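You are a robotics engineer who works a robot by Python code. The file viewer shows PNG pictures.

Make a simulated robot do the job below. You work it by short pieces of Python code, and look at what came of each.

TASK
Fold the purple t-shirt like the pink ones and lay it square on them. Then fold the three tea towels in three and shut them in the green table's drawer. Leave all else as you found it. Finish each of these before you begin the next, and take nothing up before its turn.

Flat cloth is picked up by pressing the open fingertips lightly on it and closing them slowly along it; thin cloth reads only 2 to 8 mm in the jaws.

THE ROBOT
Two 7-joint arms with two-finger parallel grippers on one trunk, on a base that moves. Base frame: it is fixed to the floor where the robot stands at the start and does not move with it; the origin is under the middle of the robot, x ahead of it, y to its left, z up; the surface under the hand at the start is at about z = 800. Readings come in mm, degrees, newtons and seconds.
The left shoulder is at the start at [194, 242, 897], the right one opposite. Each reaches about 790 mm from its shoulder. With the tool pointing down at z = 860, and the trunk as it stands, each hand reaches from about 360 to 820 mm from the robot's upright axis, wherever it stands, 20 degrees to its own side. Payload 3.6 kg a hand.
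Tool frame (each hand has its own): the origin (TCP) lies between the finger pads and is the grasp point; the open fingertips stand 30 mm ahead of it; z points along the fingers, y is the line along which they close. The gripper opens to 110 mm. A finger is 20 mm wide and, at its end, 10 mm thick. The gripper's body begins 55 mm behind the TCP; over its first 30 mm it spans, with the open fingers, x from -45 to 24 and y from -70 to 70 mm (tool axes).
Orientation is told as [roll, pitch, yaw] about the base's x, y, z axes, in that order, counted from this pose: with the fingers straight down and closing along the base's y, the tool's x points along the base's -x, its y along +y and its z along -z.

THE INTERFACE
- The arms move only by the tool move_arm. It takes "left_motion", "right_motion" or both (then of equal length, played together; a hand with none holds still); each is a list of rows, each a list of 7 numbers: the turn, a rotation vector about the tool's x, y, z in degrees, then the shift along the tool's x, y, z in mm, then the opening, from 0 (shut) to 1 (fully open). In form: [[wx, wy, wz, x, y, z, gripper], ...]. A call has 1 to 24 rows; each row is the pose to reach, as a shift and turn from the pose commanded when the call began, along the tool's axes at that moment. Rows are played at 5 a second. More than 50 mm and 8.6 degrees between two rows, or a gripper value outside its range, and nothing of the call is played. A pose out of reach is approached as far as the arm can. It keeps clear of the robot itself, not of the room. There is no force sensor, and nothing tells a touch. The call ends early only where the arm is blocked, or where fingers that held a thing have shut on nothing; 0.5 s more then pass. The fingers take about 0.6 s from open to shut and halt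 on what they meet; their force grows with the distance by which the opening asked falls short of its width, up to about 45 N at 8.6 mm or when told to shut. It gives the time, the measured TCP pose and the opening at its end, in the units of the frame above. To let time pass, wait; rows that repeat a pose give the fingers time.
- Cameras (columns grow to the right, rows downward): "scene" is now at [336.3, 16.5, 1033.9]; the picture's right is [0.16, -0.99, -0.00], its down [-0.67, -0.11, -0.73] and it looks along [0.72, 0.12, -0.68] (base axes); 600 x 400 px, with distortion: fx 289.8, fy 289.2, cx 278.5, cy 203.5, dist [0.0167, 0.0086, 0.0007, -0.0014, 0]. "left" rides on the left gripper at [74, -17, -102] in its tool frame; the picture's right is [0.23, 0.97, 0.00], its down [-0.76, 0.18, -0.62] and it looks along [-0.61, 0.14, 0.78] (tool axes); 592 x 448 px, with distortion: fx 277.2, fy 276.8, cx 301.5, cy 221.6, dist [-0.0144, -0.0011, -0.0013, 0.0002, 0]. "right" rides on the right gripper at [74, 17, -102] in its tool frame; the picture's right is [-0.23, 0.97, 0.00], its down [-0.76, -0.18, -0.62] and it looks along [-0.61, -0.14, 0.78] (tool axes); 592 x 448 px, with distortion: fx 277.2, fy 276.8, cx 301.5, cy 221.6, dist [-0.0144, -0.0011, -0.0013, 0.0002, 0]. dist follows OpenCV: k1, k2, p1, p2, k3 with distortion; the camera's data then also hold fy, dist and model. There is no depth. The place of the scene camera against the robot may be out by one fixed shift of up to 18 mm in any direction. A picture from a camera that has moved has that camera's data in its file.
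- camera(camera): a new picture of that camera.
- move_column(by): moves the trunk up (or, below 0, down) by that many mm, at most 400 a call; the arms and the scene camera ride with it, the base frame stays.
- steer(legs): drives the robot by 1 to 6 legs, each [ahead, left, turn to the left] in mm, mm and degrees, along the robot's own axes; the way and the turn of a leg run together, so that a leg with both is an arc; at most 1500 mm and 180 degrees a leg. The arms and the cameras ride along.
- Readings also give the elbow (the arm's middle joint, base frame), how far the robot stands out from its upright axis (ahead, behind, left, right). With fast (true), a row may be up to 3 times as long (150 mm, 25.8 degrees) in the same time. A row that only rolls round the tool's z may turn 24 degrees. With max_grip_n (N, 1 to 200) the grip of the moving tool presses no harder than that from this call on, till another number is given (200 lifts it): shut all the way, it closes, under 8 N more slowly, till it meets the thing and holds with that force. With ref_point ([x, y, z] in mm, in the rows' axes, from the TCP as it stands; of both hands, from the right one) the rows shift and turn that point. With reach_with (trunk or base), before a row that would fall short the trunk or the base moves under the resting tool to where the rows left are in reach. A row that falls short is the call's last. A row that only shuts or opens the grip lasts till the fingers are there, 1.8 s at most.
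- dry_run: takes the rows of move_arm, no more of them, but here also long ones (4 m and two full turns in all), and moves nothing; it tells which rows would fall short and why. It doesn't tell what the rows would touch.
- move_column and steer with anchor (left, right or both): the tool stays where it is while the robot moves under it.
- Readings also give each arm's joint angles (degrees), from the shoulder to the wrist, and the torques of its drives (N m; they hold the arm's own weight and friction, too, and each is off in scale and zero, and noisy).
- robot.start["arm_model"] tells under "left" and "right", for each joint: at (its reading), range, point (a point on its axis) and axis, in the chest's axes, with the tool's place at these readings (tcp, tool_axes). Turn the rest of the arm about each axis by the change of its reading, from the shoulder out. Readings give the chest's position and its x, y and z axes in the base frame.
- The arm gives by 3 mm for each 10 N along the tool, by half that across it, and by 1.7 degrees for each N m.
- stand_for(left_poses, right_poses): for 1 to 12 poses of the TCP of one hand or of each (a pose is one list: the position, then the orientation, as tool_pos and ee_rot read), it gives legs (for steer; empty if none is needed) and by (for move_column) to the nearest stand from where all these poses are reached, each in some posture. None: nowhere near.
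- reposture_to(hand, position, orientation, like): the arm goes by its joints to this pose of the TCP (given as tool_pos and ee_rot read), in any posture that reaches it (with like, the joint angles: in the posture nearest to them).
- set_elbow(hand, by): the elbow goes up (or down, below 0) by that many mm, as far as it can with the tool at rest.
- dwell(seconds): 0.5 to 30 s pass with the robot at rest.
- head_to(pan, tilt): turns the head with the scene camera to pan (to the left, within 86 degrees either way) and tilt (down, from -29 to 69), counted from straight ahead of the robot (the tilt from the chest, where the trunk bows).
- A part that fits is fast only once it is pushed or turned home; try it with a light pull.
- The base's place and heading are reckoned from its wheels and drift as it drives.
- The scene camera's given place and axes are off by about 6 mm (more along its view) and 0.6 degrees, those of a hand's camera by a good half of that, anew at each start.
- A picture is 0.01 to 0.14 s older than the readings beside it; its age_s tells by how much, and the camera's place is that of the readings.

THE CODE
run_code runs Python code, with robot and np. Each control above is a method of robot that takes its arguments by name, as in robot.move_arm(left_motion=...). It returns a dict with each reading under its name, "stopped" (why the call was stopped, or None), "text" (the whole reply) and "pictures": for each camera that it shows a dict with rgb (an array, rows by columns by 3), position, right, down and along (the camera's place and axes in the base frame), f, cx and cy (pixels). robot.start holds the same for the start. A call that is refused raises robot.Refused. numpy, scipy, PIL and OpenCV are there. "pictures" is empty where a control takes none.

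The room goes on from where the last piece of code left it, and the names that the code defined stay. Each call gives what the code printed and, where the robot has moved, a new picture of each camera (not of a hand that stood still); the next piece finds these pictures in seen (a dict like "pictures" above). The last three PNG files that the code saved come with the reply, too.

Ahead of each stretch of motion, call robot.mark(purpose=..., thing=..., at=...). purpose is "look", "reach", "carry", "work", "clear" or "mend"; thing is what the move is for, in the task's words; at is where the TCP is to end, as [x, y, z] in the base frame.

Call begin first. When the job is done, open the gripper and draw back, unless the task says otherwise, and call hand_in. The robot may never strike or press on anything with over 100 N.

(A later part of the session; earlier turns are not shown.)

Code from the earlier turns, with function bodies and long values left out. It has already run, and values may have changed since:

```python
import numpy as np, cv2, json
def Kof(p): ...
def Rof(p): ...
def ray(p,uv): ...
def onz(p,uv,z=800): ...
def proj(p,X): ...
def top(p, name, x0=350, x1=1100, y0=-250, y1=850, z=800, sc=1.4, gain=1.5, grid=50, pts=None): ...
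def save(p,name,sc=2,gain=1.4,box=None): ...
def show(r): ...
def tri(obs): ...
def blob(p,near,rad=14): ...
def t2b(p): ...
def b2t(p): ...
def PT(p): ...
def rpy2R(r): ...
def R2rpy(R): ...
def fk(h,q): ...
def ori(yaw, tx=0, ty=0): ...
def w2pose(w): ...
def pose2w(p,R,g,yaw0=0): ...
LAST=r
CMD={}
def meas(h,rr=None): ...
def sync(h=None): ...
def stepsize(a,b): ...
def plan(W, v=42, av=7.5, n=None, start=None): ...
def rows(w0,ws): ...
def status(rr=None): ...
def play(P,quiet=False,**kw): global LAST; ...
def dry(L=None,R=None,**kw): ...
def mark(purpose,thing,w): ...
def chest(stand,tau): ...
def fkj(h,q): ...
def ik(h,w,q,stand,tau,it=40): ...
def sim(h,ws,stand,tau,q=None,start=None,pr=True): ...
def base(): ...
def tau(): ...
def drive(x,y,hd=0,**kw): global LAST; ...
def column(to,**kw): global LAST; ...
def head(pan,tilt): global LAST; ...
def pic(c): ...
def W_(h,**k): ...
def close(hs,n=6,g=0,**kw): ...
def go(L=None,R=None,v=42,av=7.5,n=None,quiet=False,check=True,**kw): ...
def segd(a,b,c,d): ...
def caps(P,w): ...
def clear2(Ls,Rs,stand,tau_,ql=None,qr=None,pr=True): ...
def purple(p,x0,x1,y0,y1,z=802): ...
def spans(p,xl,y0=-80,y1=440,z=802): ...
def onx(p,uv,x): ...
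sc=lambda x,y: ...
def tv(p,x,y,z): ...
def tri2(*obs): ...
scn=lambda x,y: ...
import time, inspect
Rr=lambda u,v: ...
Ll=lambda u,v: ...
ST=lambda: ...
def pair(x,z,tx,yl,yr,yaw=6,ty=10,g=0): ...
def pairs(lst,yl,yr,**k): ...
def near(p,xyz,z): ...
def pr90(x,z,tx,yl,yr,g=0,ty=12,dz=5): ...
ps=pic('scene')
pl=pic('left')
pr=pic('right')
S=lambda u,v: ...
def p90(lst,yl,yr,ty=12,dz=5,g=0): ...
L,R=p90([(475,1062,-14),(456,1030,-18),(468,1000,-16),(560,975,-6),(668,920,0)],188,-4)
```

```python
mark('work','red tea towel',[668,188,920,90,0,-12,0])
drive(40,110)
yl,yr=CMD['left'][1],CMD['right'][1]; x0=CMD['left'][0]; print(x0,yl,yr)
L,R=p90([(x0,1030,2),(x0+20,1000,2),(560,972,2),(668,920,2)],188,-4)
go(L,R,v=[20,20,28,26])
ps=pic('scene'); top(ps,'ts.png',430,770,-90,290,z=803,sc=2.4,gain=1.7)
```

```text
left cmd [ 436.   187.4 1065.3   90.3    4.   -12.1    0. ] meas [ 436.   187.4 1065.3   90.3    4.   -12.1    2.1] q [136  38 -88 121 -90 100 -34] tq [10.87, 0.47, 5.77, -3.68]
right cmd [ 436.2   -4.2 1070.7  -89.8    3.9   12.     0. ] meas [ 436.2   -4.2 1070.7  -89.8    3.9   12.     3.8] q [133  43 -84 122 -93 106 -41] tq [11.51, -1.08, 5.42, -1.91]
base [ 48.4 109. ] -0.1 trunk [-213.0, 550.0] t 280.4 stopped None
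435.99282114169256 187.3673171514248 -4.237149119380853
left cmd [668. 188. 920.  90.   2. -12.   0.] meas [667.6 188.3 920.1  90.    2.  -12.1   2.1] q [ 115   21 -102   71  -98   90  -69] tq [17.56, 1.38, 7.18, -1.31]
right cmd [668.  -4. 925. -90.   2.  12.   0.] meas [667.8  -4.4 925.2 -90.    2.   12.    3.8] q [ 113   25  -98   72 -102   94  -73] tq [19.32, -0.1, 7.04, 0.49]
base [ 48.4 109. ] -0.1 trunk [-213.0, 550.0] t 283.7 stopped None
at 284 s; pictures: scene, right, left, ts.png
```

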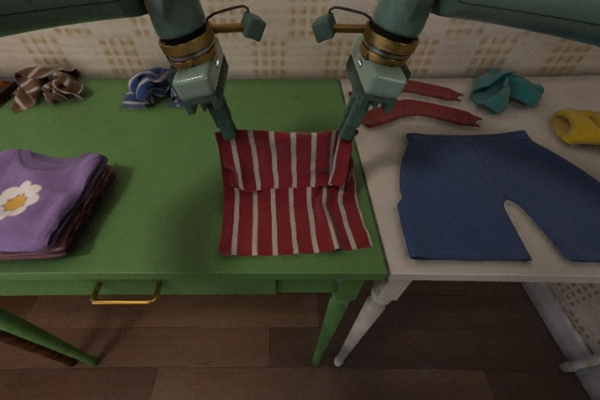

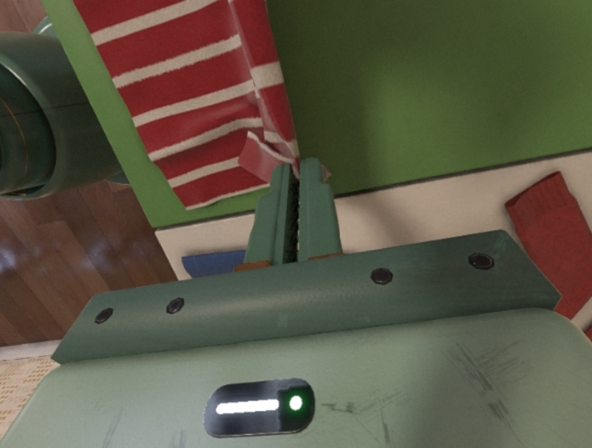

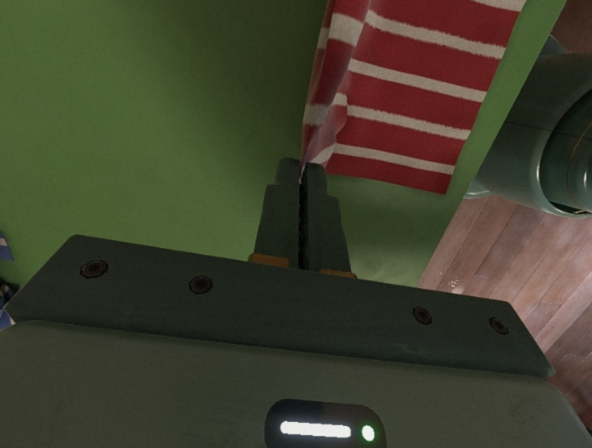

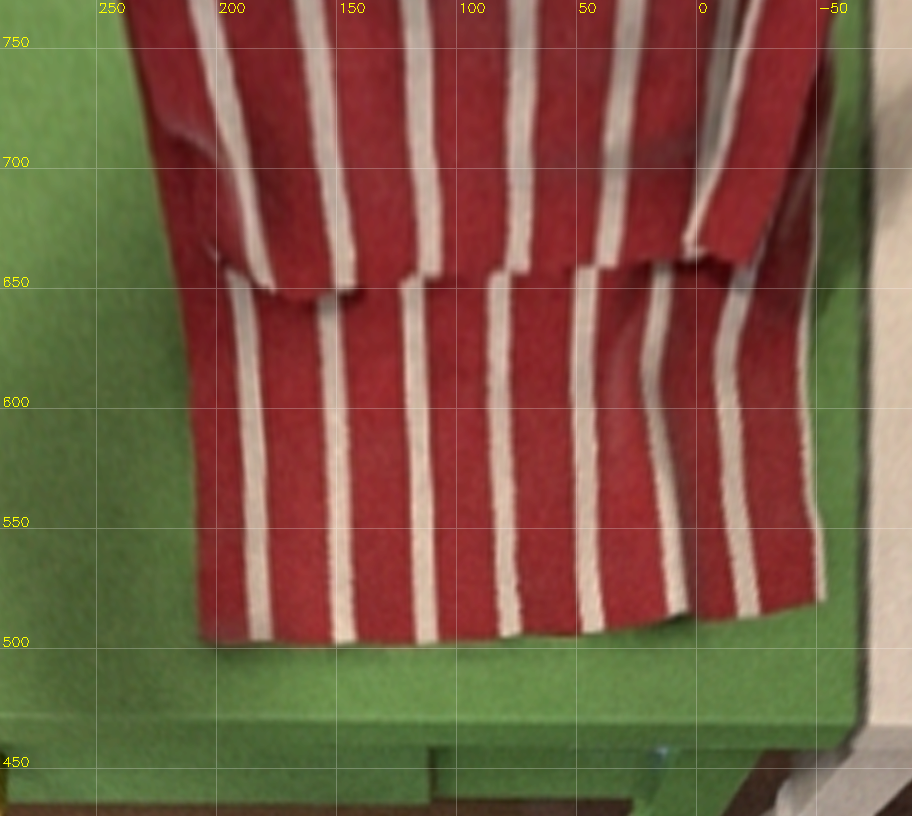

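```python
pl=pic('left'); pr=pic('right')
print(onz(pl,(446,194),797),onz(pl,(470,130),797),onz(pl,(503,58),797),onz(pr,(186,210),802),onz(pr,(150,160),802),onz(pr,(112,83),802))
print('edge',onz(pl,(480,170),795),onz(pr,(155,229),800))
save(pr,'r.png',4,1.6,box=(60,0,340,240))
```

```text
[508.  207.6 797. ] [514.6 143.7 797. ] [515.3  83.4 797. ] [530.4 -48.5 802. ] [517.3   9.6 802. ] [515.5  80.  802. ]
edge [484.4 176.7 795. ] [485.6 -63.1 800. ]
at 284 s; pictures: r.png
```

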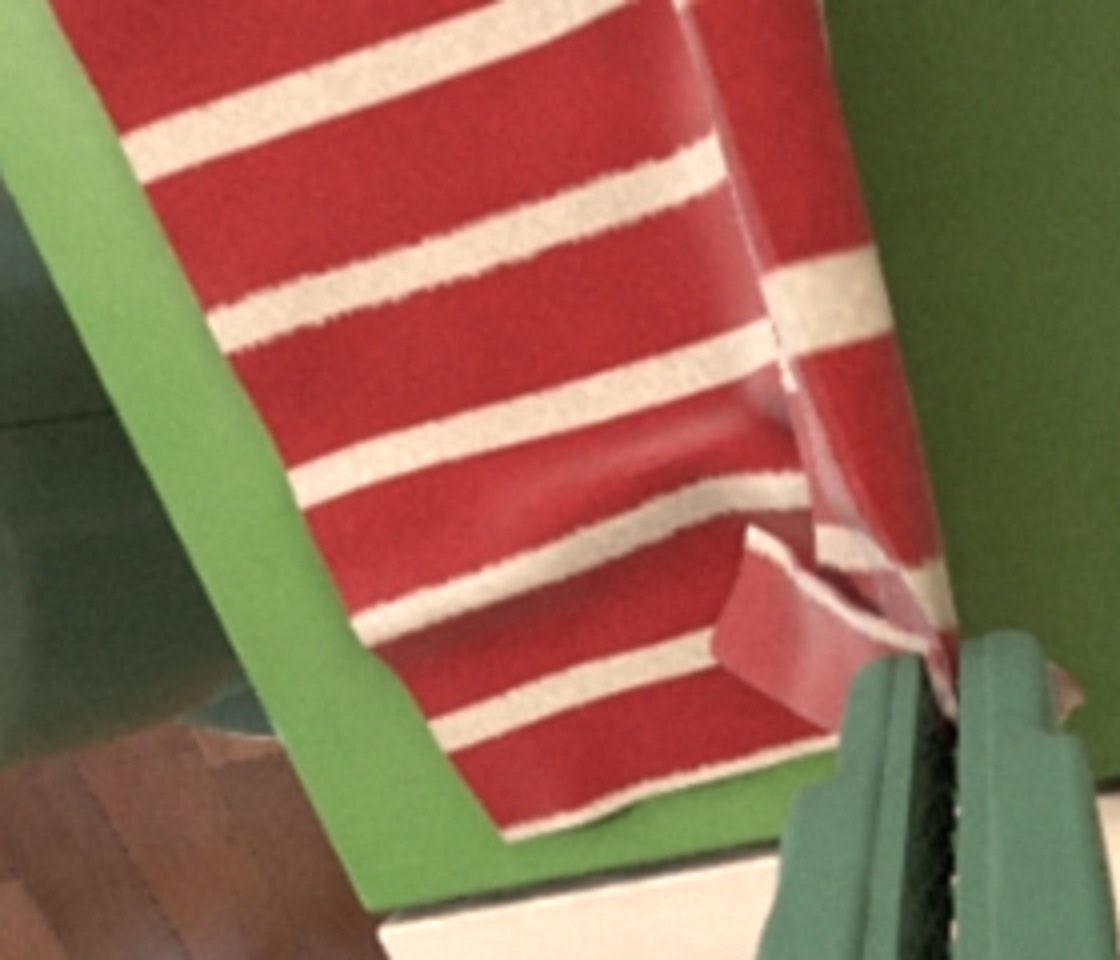

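```python
L=[[628,186,921,90,4,-12,0],[578,183,878,90,10,-12,0],[536,181,826,90,15,-11,0],[522,180,807,90,16,-11,0]]
R=[[636,-6,926,-90,4,12,0],[588,-9,883,-90,10,12,0],[547,-11,831,-90,15,11,0],[533,-12,812,-90,16,11,0]]
mark('work','red tea towel',L[-1])
go(L,R,v=[20,28,26,12])
ps=pic('scene'); top(ps,'ts.png',430,770,-90,290,z=806,sc=2.4,gain=1.7)
pl=pic('left'); pr=pic('right')
```

```text
left cmd [522. 180. 807.  90.  16. -11.   0.] meas [521.9 180.2 807.5  89.8  16.2 -11.1   2.1] q [ 108   33 -111  122 -135   73  -14] tq [12.69, 1.53, 6.81, -0.11]
right cmd [533. -12. 812. -90.  16.  11.   0.] meas [533.  -11.9 812.8 -90.1  16.1  10.9   3.8] q [ 104   42 -105  122 -135   76  -25] tq [12.73, 0.47, 5.97, 1.81]
base [ 48.4 109. ] -0.1 trunk [-213.0, 550.0] t 286.8 stopped None
at 287 s; pictures: scene, right, left, ts.png
```

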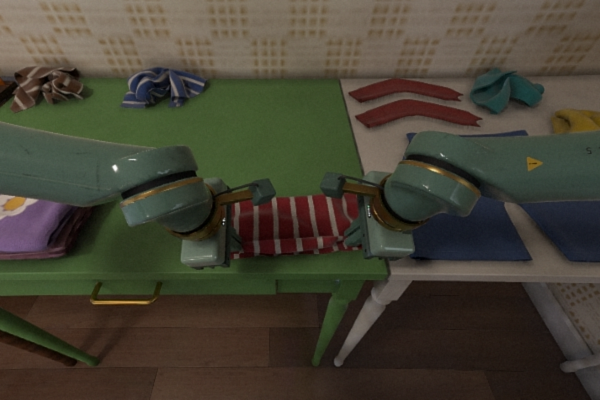

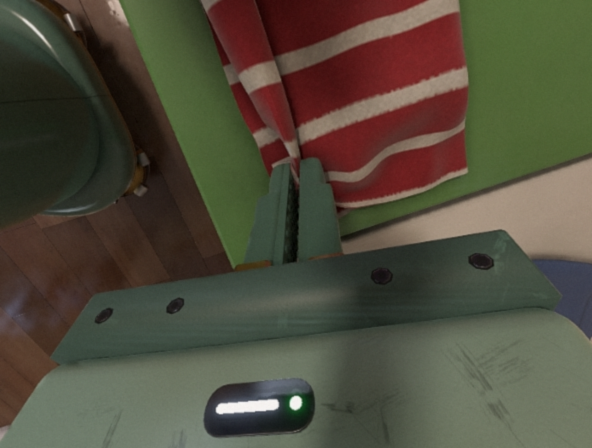

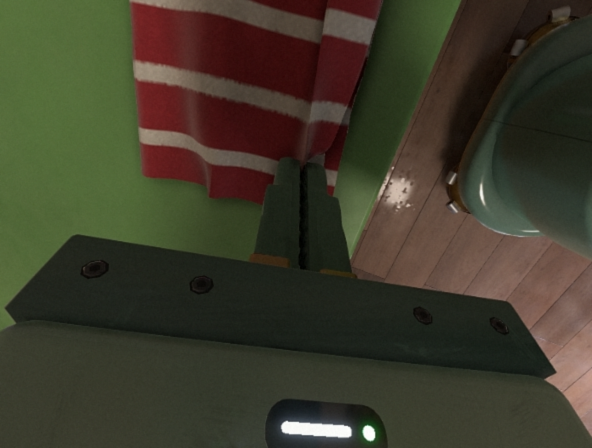

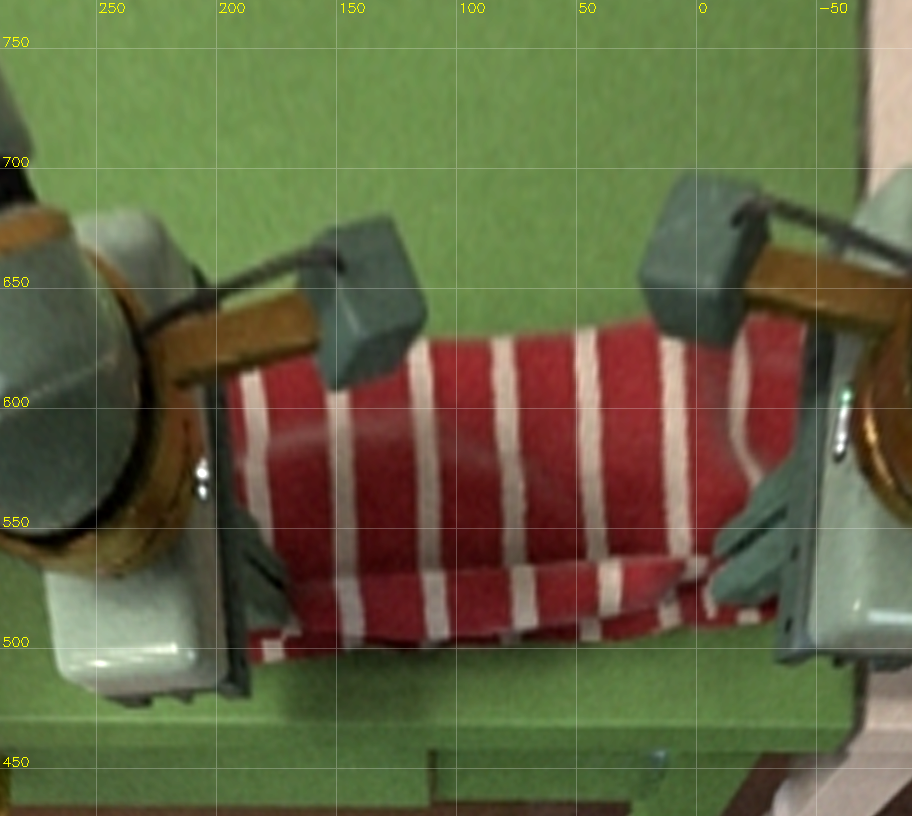

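```python
L=[[521,180,809,90,16,-11,16],[517,182,830,88,16,-10,24],[560,215,915,55,14,-6,30],[620,250,960,20,14,0,32]]
R=[[532,-12,814,-90,16,11,16],[528,-14,835,-88,16,10,24],[565,-20,915,-55,14,6,30],[620,-20,960,-20,14,0,32]]
mark('clear','red tea towel',L[-1])
go(L,R,v=[10,14,40,40],n=[2,2,0,0])
ps=pic('scene'); top(ps,'ts.png',430,770,-90,290,z=806,sc=2.4,gain=1.7); save(ps,'s.png',5,2.0,box=(195,170,400,280))
```

```text
left cmd [620. 250. 960.  20.  14.  -0.  32.] meas [620.4 249.5 959.3  19.9  14.   -0.1  30. ] q [ 133   30 -115   99 -104   85 -120] tq [14.28, -0.54, 7.19, -3.1]
right cmd [620. -20. 960. -20.  14.   0.  32.] meas [619.7 -20.5 960.5 -20.1  14.    0.   30.8] q [ 129   29 -110   98 -108   89 -121] tq [15.98, -0.56, 6.84, -0.99]
base [ 48.4 109. ] -0.1 trunk [-213.0, 550.0] t 291.3 stopped None
at 291 s; pictures: scene, right, left, ts.png, s.png
```

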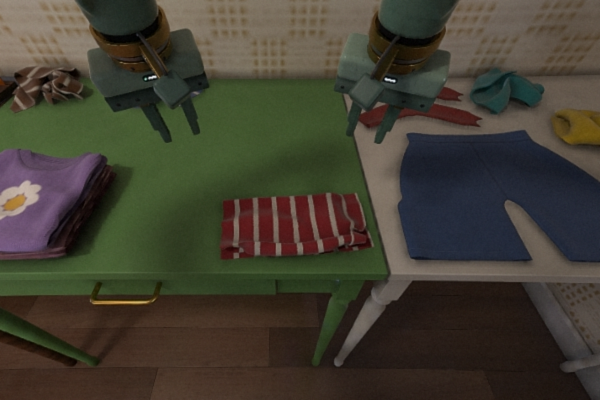

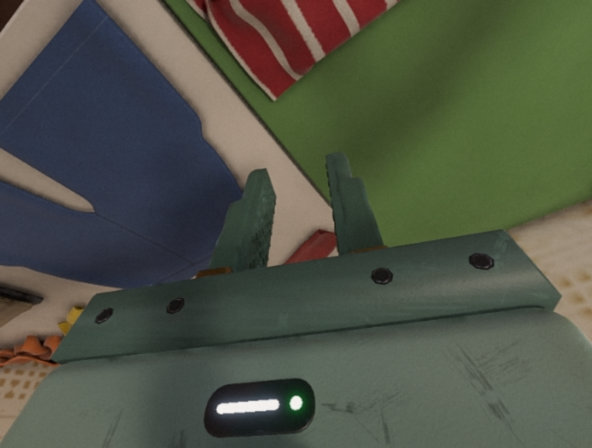

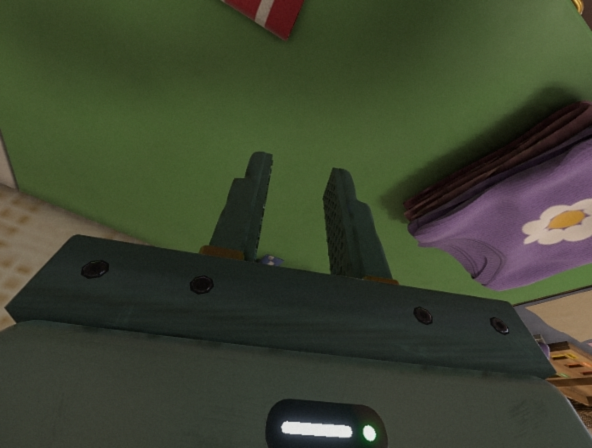

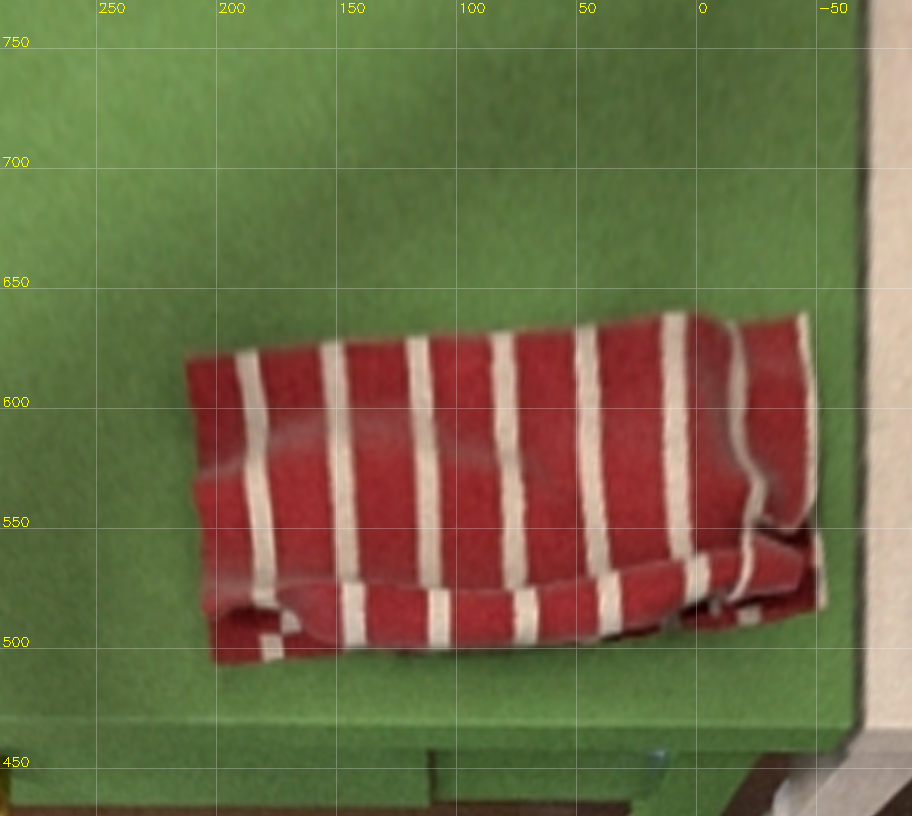

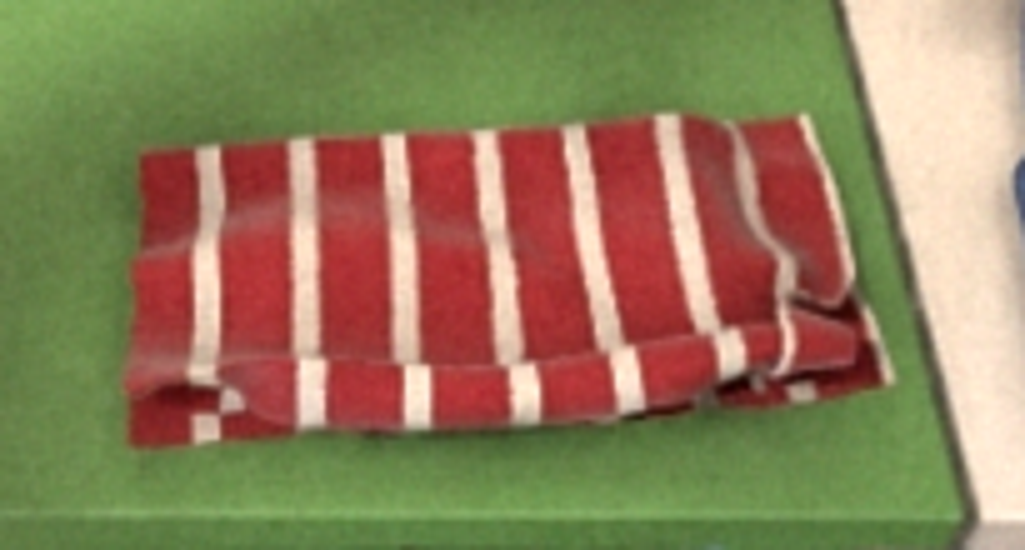

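```python
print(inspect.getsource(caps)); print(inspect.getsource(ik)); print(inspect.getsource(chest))
print(LAST['text'])
for t in (60,100,130,160):
  for tx in (20,30,40):
    out=[]
    for h,w in (('left',[975,510,797,15,tx,-10,30]),('right',[975,410,802,-15,tx,10,30])):
        q=LAST[h+'_joint angles']
        for x in np.linspace(np.array(CMD[h])+[120,350,0,0,0,0,0],w,7): q,e,P=ik(h,x,q,(165,460,0),t)
        out.append((round(e),round(np.linalg.norm(P[5]-P[1])),np.round(P[1]).astype(int).tolist(),np.round(P[3]).astype(int).tolist(),int(q[6])))
    print(t,tx,out)
```

```text
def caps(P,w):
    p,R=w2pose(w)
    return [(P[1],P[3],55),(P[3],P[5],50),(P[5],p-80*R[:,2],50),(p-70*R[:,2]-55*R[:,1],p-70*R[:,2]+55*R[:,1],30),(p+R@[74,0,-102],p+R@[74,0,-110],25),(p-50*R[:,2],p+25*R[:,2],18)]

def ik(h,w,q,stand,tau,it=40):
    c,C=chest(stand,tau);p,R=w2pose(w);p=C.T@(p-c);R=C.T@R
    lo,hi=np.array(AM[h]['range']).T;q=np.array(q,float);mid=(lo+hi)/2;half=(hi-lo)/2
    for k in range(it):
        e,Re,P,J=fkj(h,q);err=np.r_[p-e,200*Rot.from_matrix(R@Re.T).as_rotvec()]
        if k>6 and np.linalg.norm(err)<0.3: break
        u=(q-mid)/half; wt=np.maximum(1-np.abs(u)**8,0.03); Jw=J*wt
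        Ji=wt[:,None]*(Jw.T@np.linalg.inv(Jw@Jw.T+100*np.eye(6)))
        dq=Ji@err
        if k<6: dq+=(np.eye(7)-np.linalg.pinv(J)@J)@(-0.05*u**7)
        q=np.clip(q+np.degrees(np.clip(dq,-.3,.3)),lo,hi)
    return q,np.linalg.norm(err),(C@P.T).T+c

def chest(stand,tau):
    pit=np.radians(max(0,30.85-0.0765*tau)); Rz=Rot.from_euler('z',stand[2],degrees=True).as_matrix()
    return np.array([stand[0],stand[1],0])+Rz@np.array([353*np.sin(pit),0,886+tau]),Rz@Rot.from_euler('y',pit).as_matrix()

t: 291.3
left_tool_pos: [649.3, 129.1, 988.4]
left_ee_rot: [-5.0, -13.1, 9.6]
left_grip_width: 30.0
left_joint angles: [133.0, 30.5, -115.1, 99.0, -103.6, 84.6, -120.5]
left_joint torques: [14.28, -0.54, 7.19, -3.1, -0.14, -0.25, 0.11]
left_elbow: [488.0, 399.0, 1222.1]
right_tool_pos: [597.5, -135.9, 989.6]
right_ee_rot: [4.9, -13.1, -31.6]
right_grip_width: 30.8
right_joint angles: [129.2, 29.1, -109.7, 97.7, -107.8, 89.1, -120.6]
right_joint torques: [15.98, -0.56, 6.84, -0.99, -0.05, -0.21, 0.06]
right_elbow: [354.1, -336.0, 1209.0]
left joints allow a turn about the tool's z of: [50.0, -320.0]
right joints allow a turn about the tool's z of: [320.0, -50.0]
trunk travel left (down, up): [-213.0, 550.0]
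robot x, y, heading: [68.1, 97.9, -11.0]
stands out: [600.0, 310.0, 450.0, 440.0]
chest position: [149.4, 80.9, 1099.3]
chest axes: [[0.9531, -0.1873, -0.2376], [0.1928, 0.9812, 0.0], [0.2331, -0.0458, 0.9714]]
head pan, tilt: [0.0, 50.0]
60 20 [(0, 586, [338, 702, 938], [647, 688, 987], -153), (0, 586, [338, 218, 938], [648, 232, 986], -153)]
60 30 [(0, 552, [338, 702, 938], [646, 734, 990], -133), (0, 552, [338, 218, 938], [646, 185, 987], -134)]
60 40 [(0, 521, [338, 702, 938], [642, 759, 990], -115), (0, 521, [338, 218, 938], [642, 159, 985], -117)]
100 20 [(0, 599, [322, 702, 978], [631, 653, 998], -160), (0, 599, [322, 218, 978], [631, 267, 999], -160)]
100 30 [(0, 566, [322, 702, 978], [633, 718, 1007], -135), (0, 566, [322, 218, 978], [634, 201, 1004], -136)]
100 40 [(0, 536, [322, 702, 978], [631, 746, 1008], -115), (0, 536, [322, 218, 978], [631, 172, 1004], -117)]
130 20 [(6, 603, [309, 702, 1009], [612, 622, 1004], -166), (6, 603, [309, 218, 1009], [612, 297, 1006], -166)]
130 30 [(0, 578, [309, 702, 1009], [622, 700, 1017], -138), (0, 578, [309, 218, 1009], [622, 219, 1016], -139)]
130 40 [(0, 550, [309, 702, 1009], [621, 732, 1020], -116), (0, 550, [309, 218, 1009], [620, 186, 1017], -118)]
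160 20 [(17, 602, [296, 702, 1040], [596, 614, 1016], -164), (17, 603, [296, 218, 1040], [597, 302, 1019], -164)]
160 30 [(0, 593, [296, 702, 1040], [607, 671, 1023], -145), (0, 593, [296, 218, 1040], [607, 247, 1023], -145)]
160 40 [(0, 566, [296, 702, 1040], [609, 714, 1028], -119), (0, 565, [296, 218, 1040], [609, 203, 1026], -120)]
at 291 s; pictures: none, as the robot has not moved
```

```python
mark('reach','blue tea towel',[740,600,960,20,14,0,32])
drive(165,450)
ps=pic('scene'); pl=pic('left'); pr=pic('right')
top(ps,'ts.png',880,1140,280,580,z=803,sc=3,gain=2.0); save(ps,'s.png',8,2.2,box=(215,70,345,150))
```

```text
left cmd [730.1 591.3 959.8  20.3  14.   -0.1  32. ] meas [730.1 591.3 959.8  20.3  14.   -0.1  30. ] q [ 133   31 -115   99 -104   85 -120] tq [14.58, 0.69, 6.99, -2.49]
right cmd [730.9 321.2 960.6 -19.8  14.    0.1  32. ] meas [730.9 321.2 960.6 -19.8  14.    0.1  30.8] q [ 129   29 -110   98 -108   89 -121] tq [16.04, -0.9, 6.7, -1.0]
base [153.8 446.2] -0.1 trunk [-213.0, 551.0] t 294.1 stopped None
at 294 s; pictures: scene, right, left, ts.png, s.png
```

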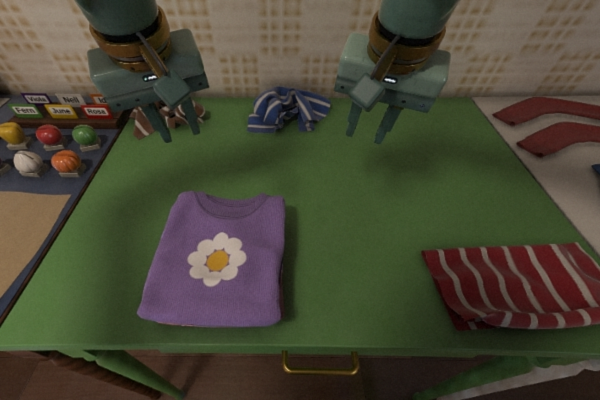

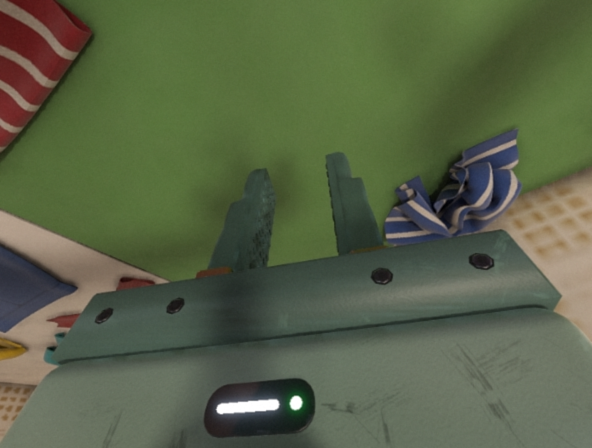

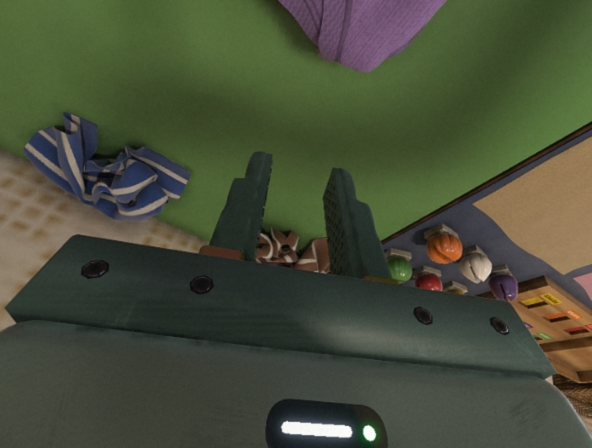

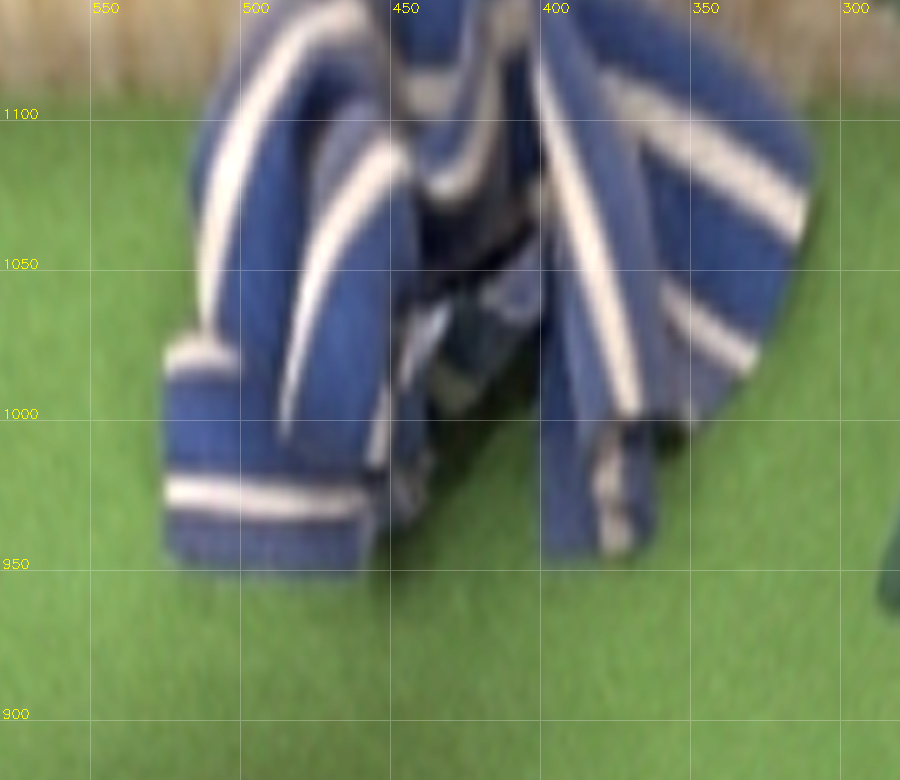

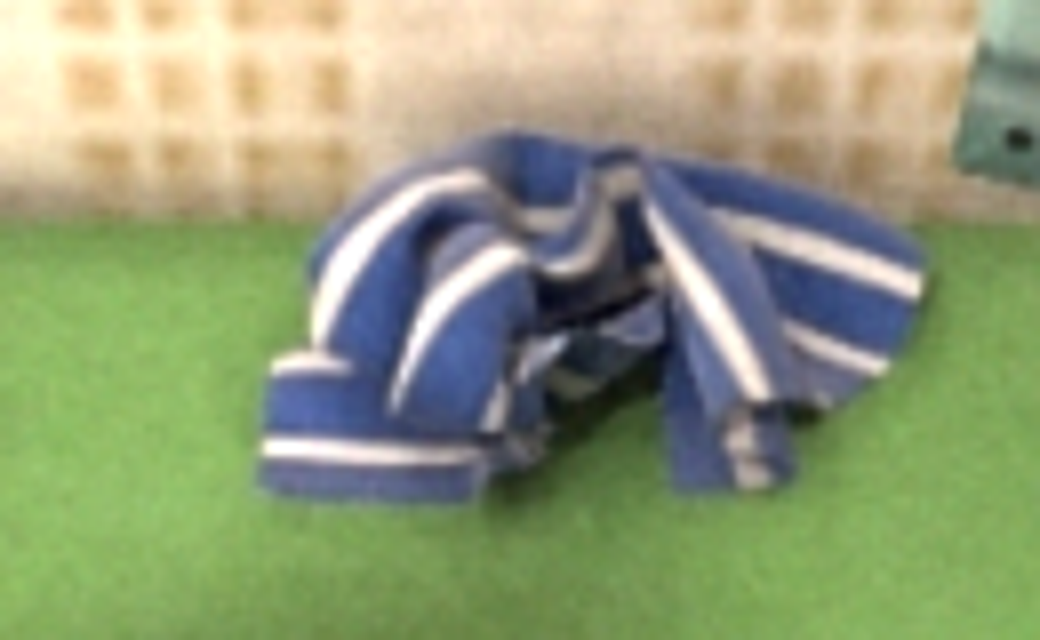

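```python
column(130)
L=[[820,545,930,14,24,-10,30],[915,505,885,10,30,-18,30]]; R=[[820,350,930,-14,24,10,30],[915,375,890,-10,30,18,30]]
clear2(L,R,ST(),130)
mark('reach','blue tea towel',L[-1])
go(L,R)
ps=pic('scene'); pl=pic('left'); pr=pic('right')
top(pl,'tl.png',900,1140,280,580,z=800,sc=3.2,gain=1.9,grid=20); top(pr,'tr.png',900,1140,280,580,z=804,sc=3.2,gain=1.7,grid=20)
```

```text
left cmd [729.  591.9 877.9  20.3  14.2  -0.1  32. ] meas [729.  591.9 877.9  20.3  14.2  -0.1  30. ] q [ 136   36 -108  108 -111   92 -116] tq [12.98, -0.63, 6.93, -2.7]
right cmd [730.  321.6 879.  -19.8  14.    0.2  32. ] meas [730.  321.6 879.  -19.8  14.    0.2  30.8] q [ 135   33 -106  107 -112   93 -116] tq [14.6, -1.44, 6.44, -0.97]
base [153.7 446.3] -0.1 trunk [-130.0, 634.0] t 295.7 stopped None
(np.float64(153.6770298260097), np.float64(446.3116629709061), np.float64(-0.09999999999999964)) 130 [(0, 0, 65, 233, 461, 463), (0, 0, 28, 259, 525, 524)]
left cmd [915. 505. 885.  10.  30. -18.  30.] meas [915.5 504.8 884.7  10.1  29.8 -17.9  30. ] q [ 120   20  -98   69 -109   66 -136] tq [17.53, 1.17, 7.26, -1.21]
right cmd [915. 375. 890. -10.  30.  18.  30.] meas [915.2 375.3 888.7 -10.   30.   17.8  30.8] q [ 120   22  -97   71 -110   67 -137] tq [19.68, -0.15, 6.87, 0.15]
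base [153.8 446.3] -0.1 trunk [-130.0, 634.0] t 298.2 stopped None
at 298 s; pictures: scene, right, left, tl.png, tr.png
```

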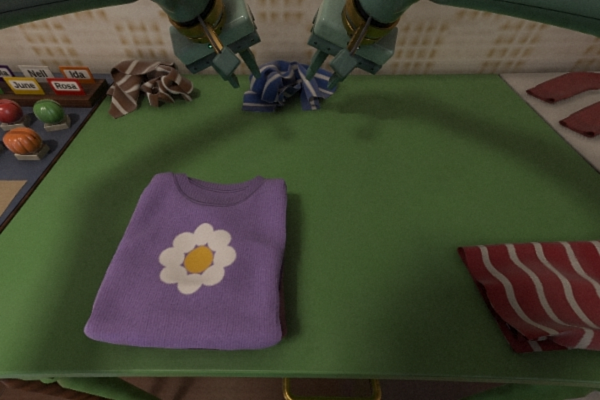

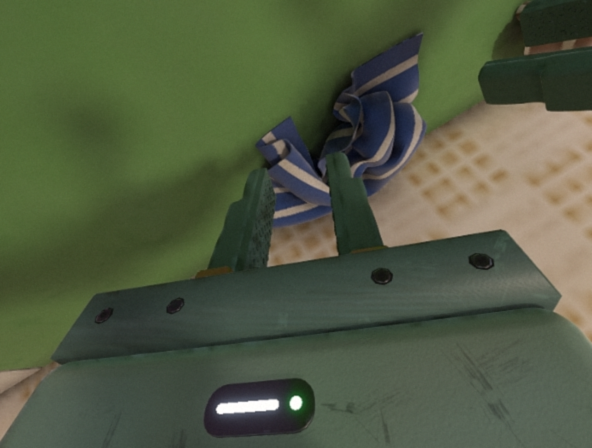

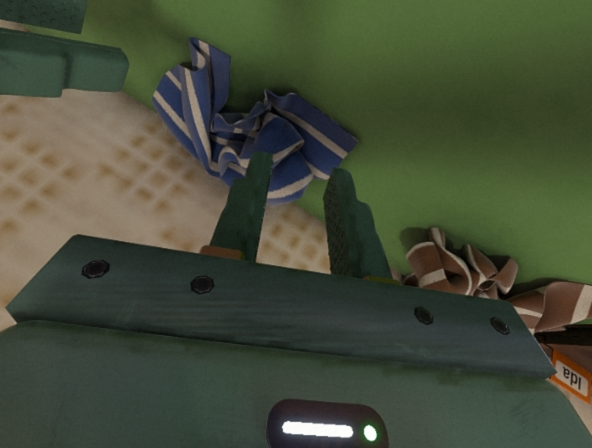

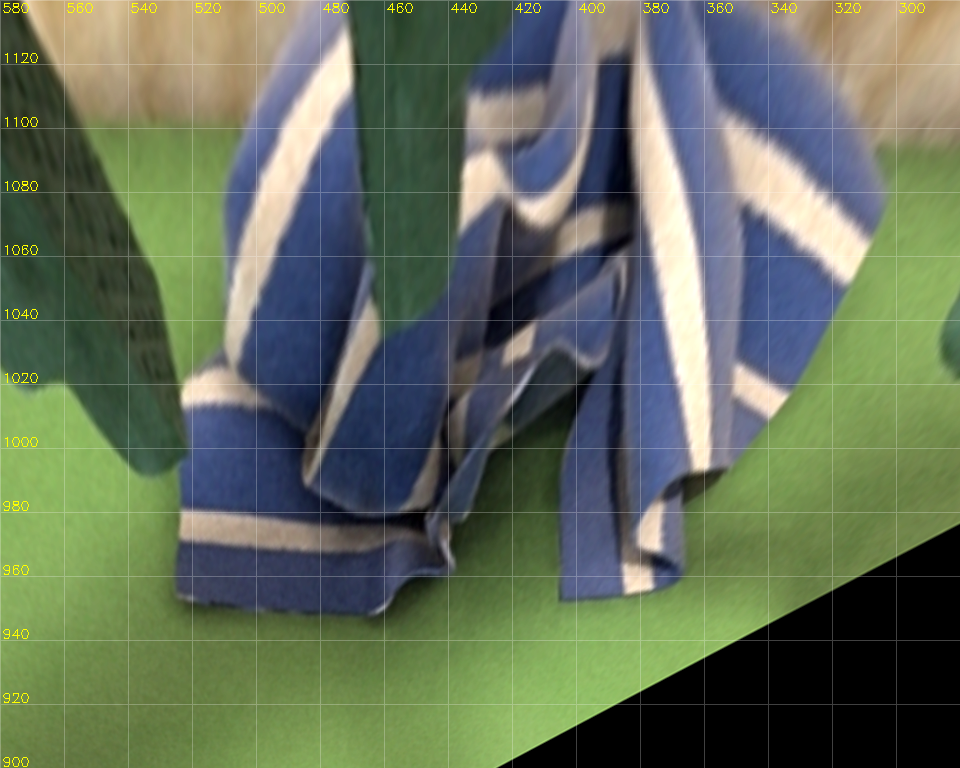

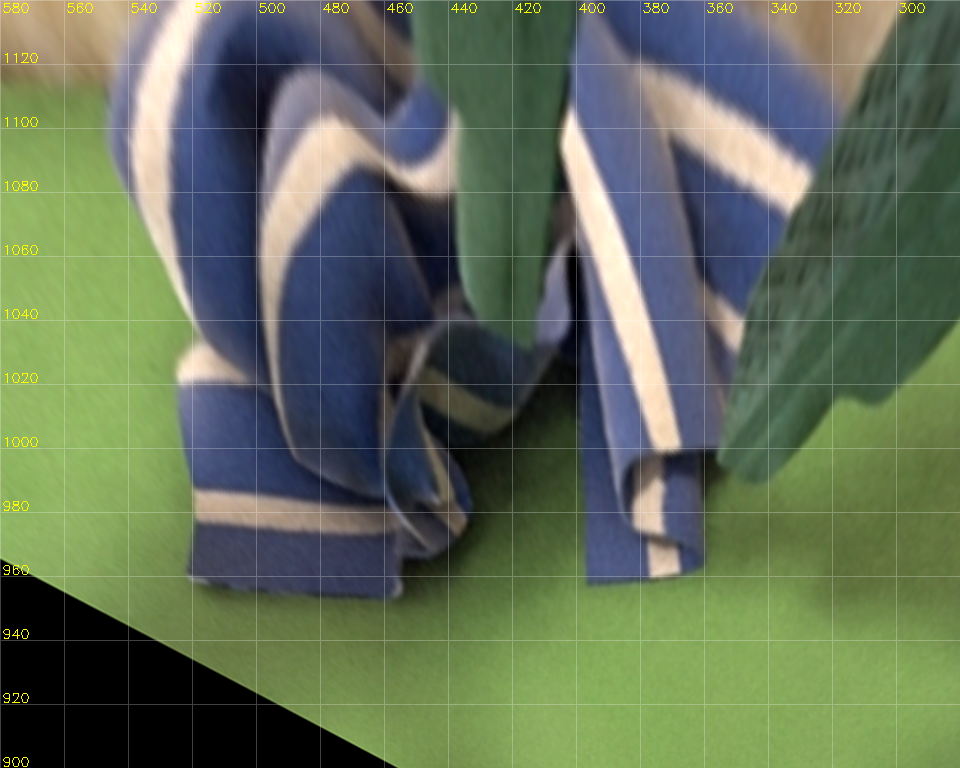

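```python
from scipy.optimize import brentq
def lean(az,tilt,yaw0=None):
    # returns yaw,tx,ty with tips leaning by tilt toward azimuth az and the closing axis level
    from scipy.optimize import least_squares
    a,t=np.radians([az,tilt]); z=np.array([np.sin(t)*np.cos(a),np.sin(t)*np.sin(a),-np.cos(t)]); y=np.array([-np.sin(a),np.cos(a),0])
    if yaw0 is not None and abs(yaw0-az)>90: y=-y
    def f(v):
        R=w2pose([0,0,0,v[0],v[1],v[2],0])[1]; return np.r_[R[:,2]-z,R[:,1]-y]
    r=least_squares(f,[az if yaw0 is None else yaw0,tilt*np.cos(a),tilt*np.sin(a)]); return [round(float(x),1) for x in r.x]
for az in (16,20):
    ol=lean(-az,32); orr=lean(az,32); print(ol,orr)
    L=[[960,500,830]+ol+[28],[973,498,797.5]+ol+[28]]; R=[[966,371,835]+orr+[44],[980,373,804]+orr+[44]]
    clear2(L,R,ST(),130); sim('left',L,ST(),130,start=CMD['left']); sim('right',R,ST(),130,start=CMD['right'])
    P=dry(L,R)
```

```text
[-16.0, 30.8, -8.8] [16.0, 30.8, 8.8]
(np.float64(153.77522569727932), np.float64(446.3305725152051), np.float64(-0.09999999999999964)) 130 [(0, 0, -7, 219, 571, 573), (0, 3, -11, 208, 585, 583)]
left [960.  500.  830.  -16.   30.8  -8.8] err 0 [ 120    6 -110   48 -103   62 -167] el [ 609.  693. 1047.] reach 571
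left [973.  498.  797.5 -16.   30.8  -8.8] err 0 [ 117    2 -115   39  -95   57 -171] el [ 610.  669. 1028.] reach 585
right [966.  371.  835.   16.   30.8   8.8] err 0 [ 121    7 -112   48  -98   61 -170] el [ 607.  190. 1053.] reach 573
right [980.  373.  804.   16.   30.8   8.8] err 3 [ 118    3 -119   40  -90   55 -172] el [ 609.  212. 1036.] reach 583
right hand would fall short: row 8 (row 8: joint 7 at its end (1 is at the shoulder); short by 9.0 mm and 0.0 degrees; another posture of the arm reaches the last pose; with reach_with the robot looks for a place from which the rows are in reach)
[-20.0, 30.1, -10.9] [20.0, 30.1, 10.9]
(np.float64(153.77522569727932), np.float64(446.3305725152051), np.float64(-0.09999999999999964)) 130 [(1, 5, 2, 213, 571, 568), (5, 10, -1, 212, 580, 577)]
left [960.  500.  830.  -20.   30.1 -10.9] err 0 [ 123    5 -118   48  -90   56 -172] el [ 607.  692. 1060.] reach 571
left [973.  498.  797.5 -20.   30.1 -10.9] err 5 [ 118    3 -119   43  -90   53 -172] el [ 610.  678. 1035.] reach 580
right [966.  371.  835.   20.   30.1  10.9] err 5 [ 123    8 -119   50  -90   55 -172] el [ 605.  186. 1064.] reach 568
right [980.  373.  804.   20.   30.1  10.9] err 10 [ 119    6 -119   45  -90   52 -172] el [ 609.  199. 1040.] reach 577
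left hand would fall short: row 8 (row 8: joint 7 at its end (1 is at the shoulder); short by 36.0 mm and 0.0 degrees; another posture of the arm reaches the last pose; with reach_with the robot looks for a place from which the rows are in reach)
right hand would fall short: row 7, 8 (row 7: joint 7 at its end (1 is at the shoulder); short by 13.0 mm and 1.0 degrees; another posture of the arm reaches the last pose; with reach_with the robot looks for a place from which the rows are in reach)
at 298 s; pictures: scene
```

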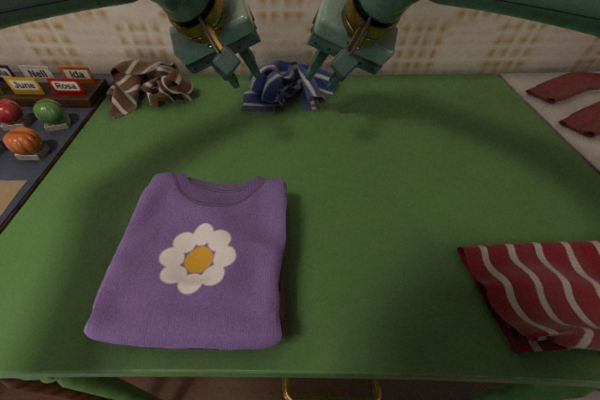

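```python
L=[[962,499,830,0,30,-3,28],[974,498,798,0,30,0,28]]; R=[[925,355,885,-6,30,16,40],[930,345,880,-4,30,14,44]]
clear2(L,R,ST(),130)
mark('reach','blue tea towel',L[-1])
go(L,R,v=[30,12])
pl=pic('left'); save(pl,'l.png',3,1.9,box=(170,60,420,280))
```

```text
(np.float64(153.77522569727932), np.float64(446.3305725152051), np.float64(-0.09999999999999964)) 130 [(0, 0, 41, 201, 582, 531), (0, 0, 43, 184, 597, 534)]
left cmd [974. 498. 798.   0.  30.  -0.  28.] meas [973.8 498.5 800.3  -0.3  30.1  -0.   27.2] q [ 111   -7 -107   24 -110   69 -163] tq [15.15, 1.55, 2.19, -0.86]
right cmd [930. 345. 880.  -4.  30.  14.  44.] meas [930.4 345.1 878.1  -3.8  29.6  14.2  42.8] q [ 120   22  -99   66 -109   68 -148] tq [19.55, -0.91, 6.74, 0.1]
base [153.8 446.3] -0.1 trunk [-130.0, 634.0] t 300.5 stopped None
at 301 s; pictures: scene, right, left, l.png
```

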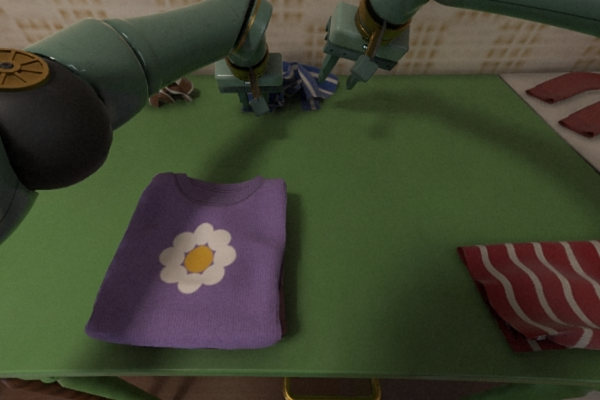

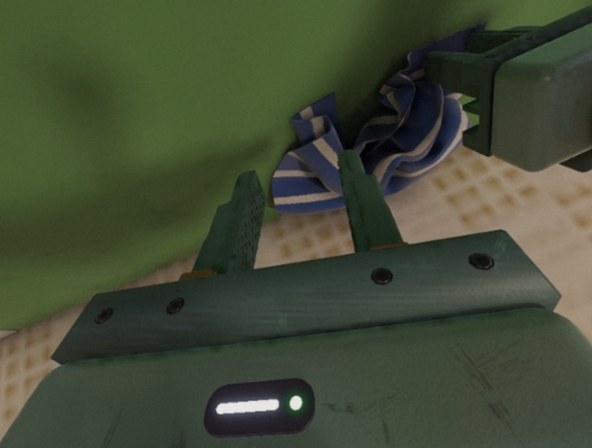

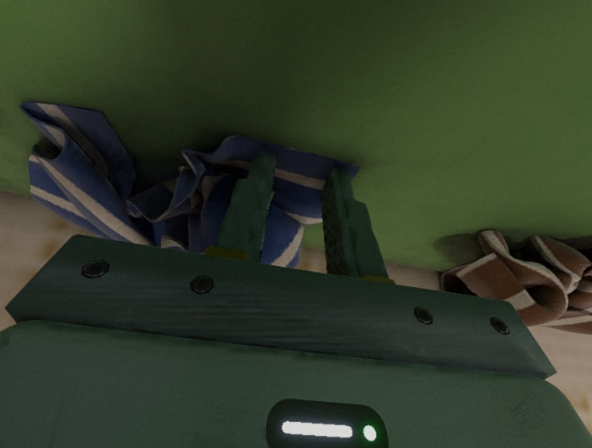

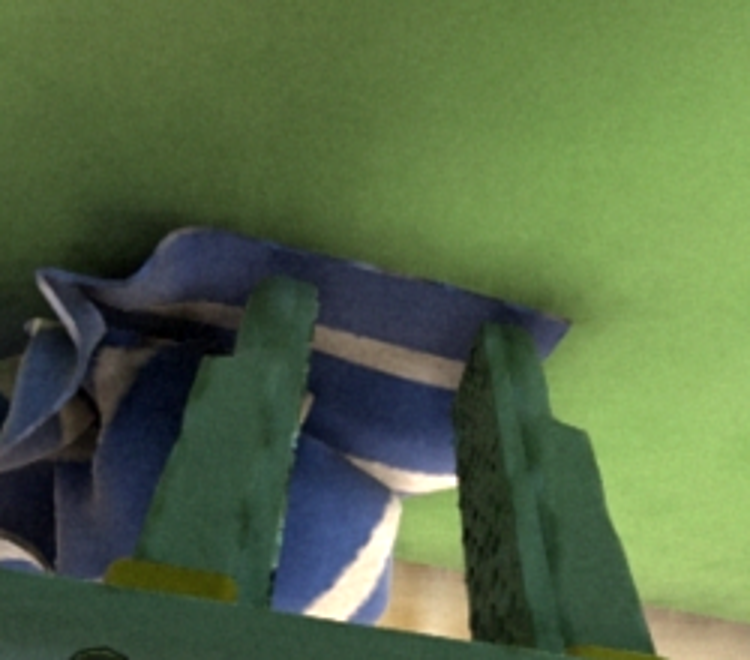

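```python
mark('work','blue tea towel',W_('left'))
close(['left'],6)
if LAST['left_grip_width']>1.2:
    L=[[968,510,822,2,30,-5,0],[950,560,845,6,30,-12,0]]
    R=[[940,355,865,-2,30,10,44],[952,366,848,0,30,6,44]]
    go(L,R,v=[15,25])
ps=pic('scene'); pl=pic('left'); pr=pic('right')
top(pr,'tr.png',880,1120,280,580,z=804,sc=3.2,gain=1.7,grid=20)
```

```text
left cmd [974. 498. 798.   0.  30.  -0.   0.] meas [974.  498.6 800.2   0.1  30.1  -0.1   2.1] q [ 111   -7 -107   24 -110   69 -163] tq [14.18, 0.87, 2.3, -1.25]
right cmd [930. 345. 880.  -4.  30.  14.  44.] meas [930.5 345.1 878.4  -3.8  29.6  14.2  42.8] q [ 120   22  -99   66 -109   68 -148] tq [19.91, -0.35, 6.42, 0.04]
base [153.8 446.3] -0.1 trunk [-130.0, 634.0] t 303.5 stopped None
left cmd [950. 560. 845.   6.  30. -12.   0.] meas [950.2 560.1 843.8   6.1  30.  -11.9   2.1] q [ 118   19 -102   59 -108   65 -149] tq [18.03, 0.23, 6.37, -1.71]
right cmd [952. 366. 848.   0.  30.   6.  44.] meas [953.  366.2 846.1  -0.2  29.7   5.9  42.8] q [ 119   10 -104   52 -111   70 -154] tq [20.4, -0.45, 5.73, 0.06]
base [153.8 446.2] -0.1 trunk [-130.0, 634.0] t 305.1 stopped None
at 305 s; pictures: scene, right, left, tr.png
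```

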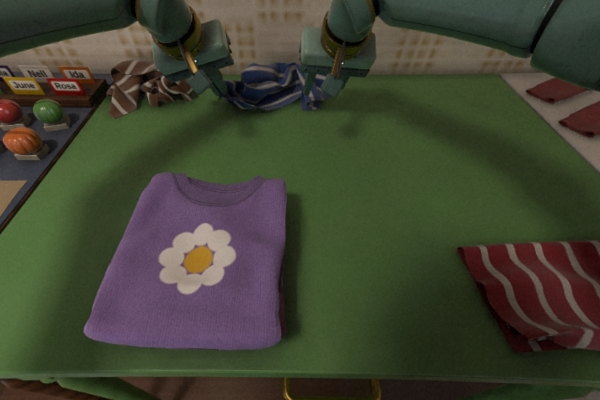

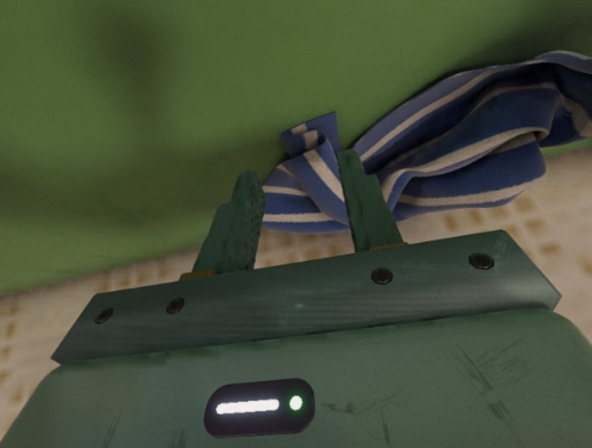

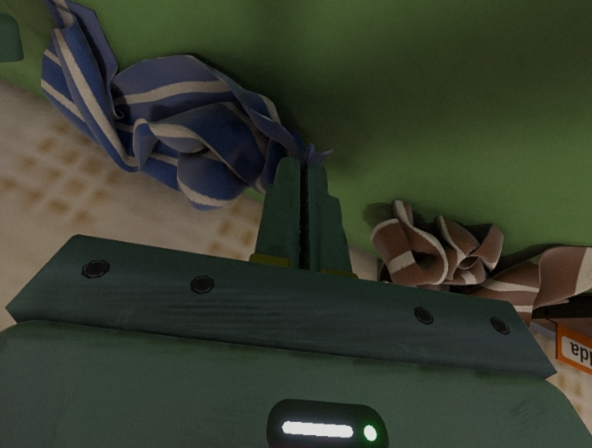

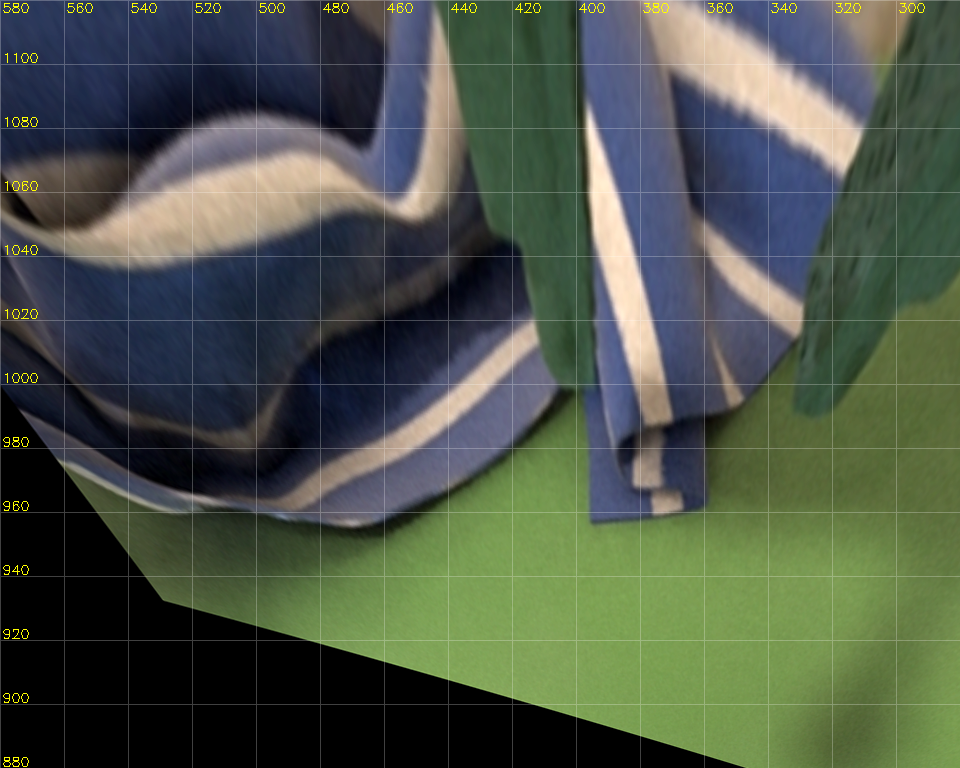

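```python
R=[[966,371,825,0,30,1,36],[973,371,803.5,0,30,0,36]]
mark('reach','blue tea towel',R[-1])
go(None,R,v=[20,11])
pr=pic('right'); save(pr,'r0.png',3,1.7,box=(170,60,420,280))
close(['right'],6)
pr=pic('right'); save(pr,'r.png',3,1.7,box=(170,60,420,280))
```

```text
left cmd [950. 560. 845.   6.  30. -12.   0.] meas [949.5 560.1 844.7   6.   30.  -11.9   2.1] q [ 117   19 -102   59 -108   65 -149] tq [18.05, 0.01, 6.4, -1.83]
right cmd [973.  371.  803.5   0.   30.    0.   36. ] meas [973.7 371.5 805.9   0.1  30.    0.1  35.5] q [ 113   -1 -107   34 -112   69 -160] tq [16.59, 0.19, 2.34, 0.25]
base [153.7 446.3] -0.1 trunk [-130.0, 634.0] t 306.6 stopped None
left cmd [950. 560. 845.   6.  30. -12.   0.] meas [949.5 560.2 844.8   6.   30.  -11.9   2.1] q [ 118   19 -102   59 -108   65 -149] tq [17.94, 0.71, 6.55, -1.34]
right cmd [973.  371.  803.5   0.   30.    0.    0. ] meas [973.5 372.2 805.9   0.2  30.4   0.1   2.1] q [ 113    0 -107   35 -112   69 -159] tq [14.9, 0.29, 2.38, 0.23]
base [153.8 446.3] -0.1 trunk [-130.0, 634.0] t 314.0 stopped None
at 314 s; pictures: scene, right, r0.png, r.png
```

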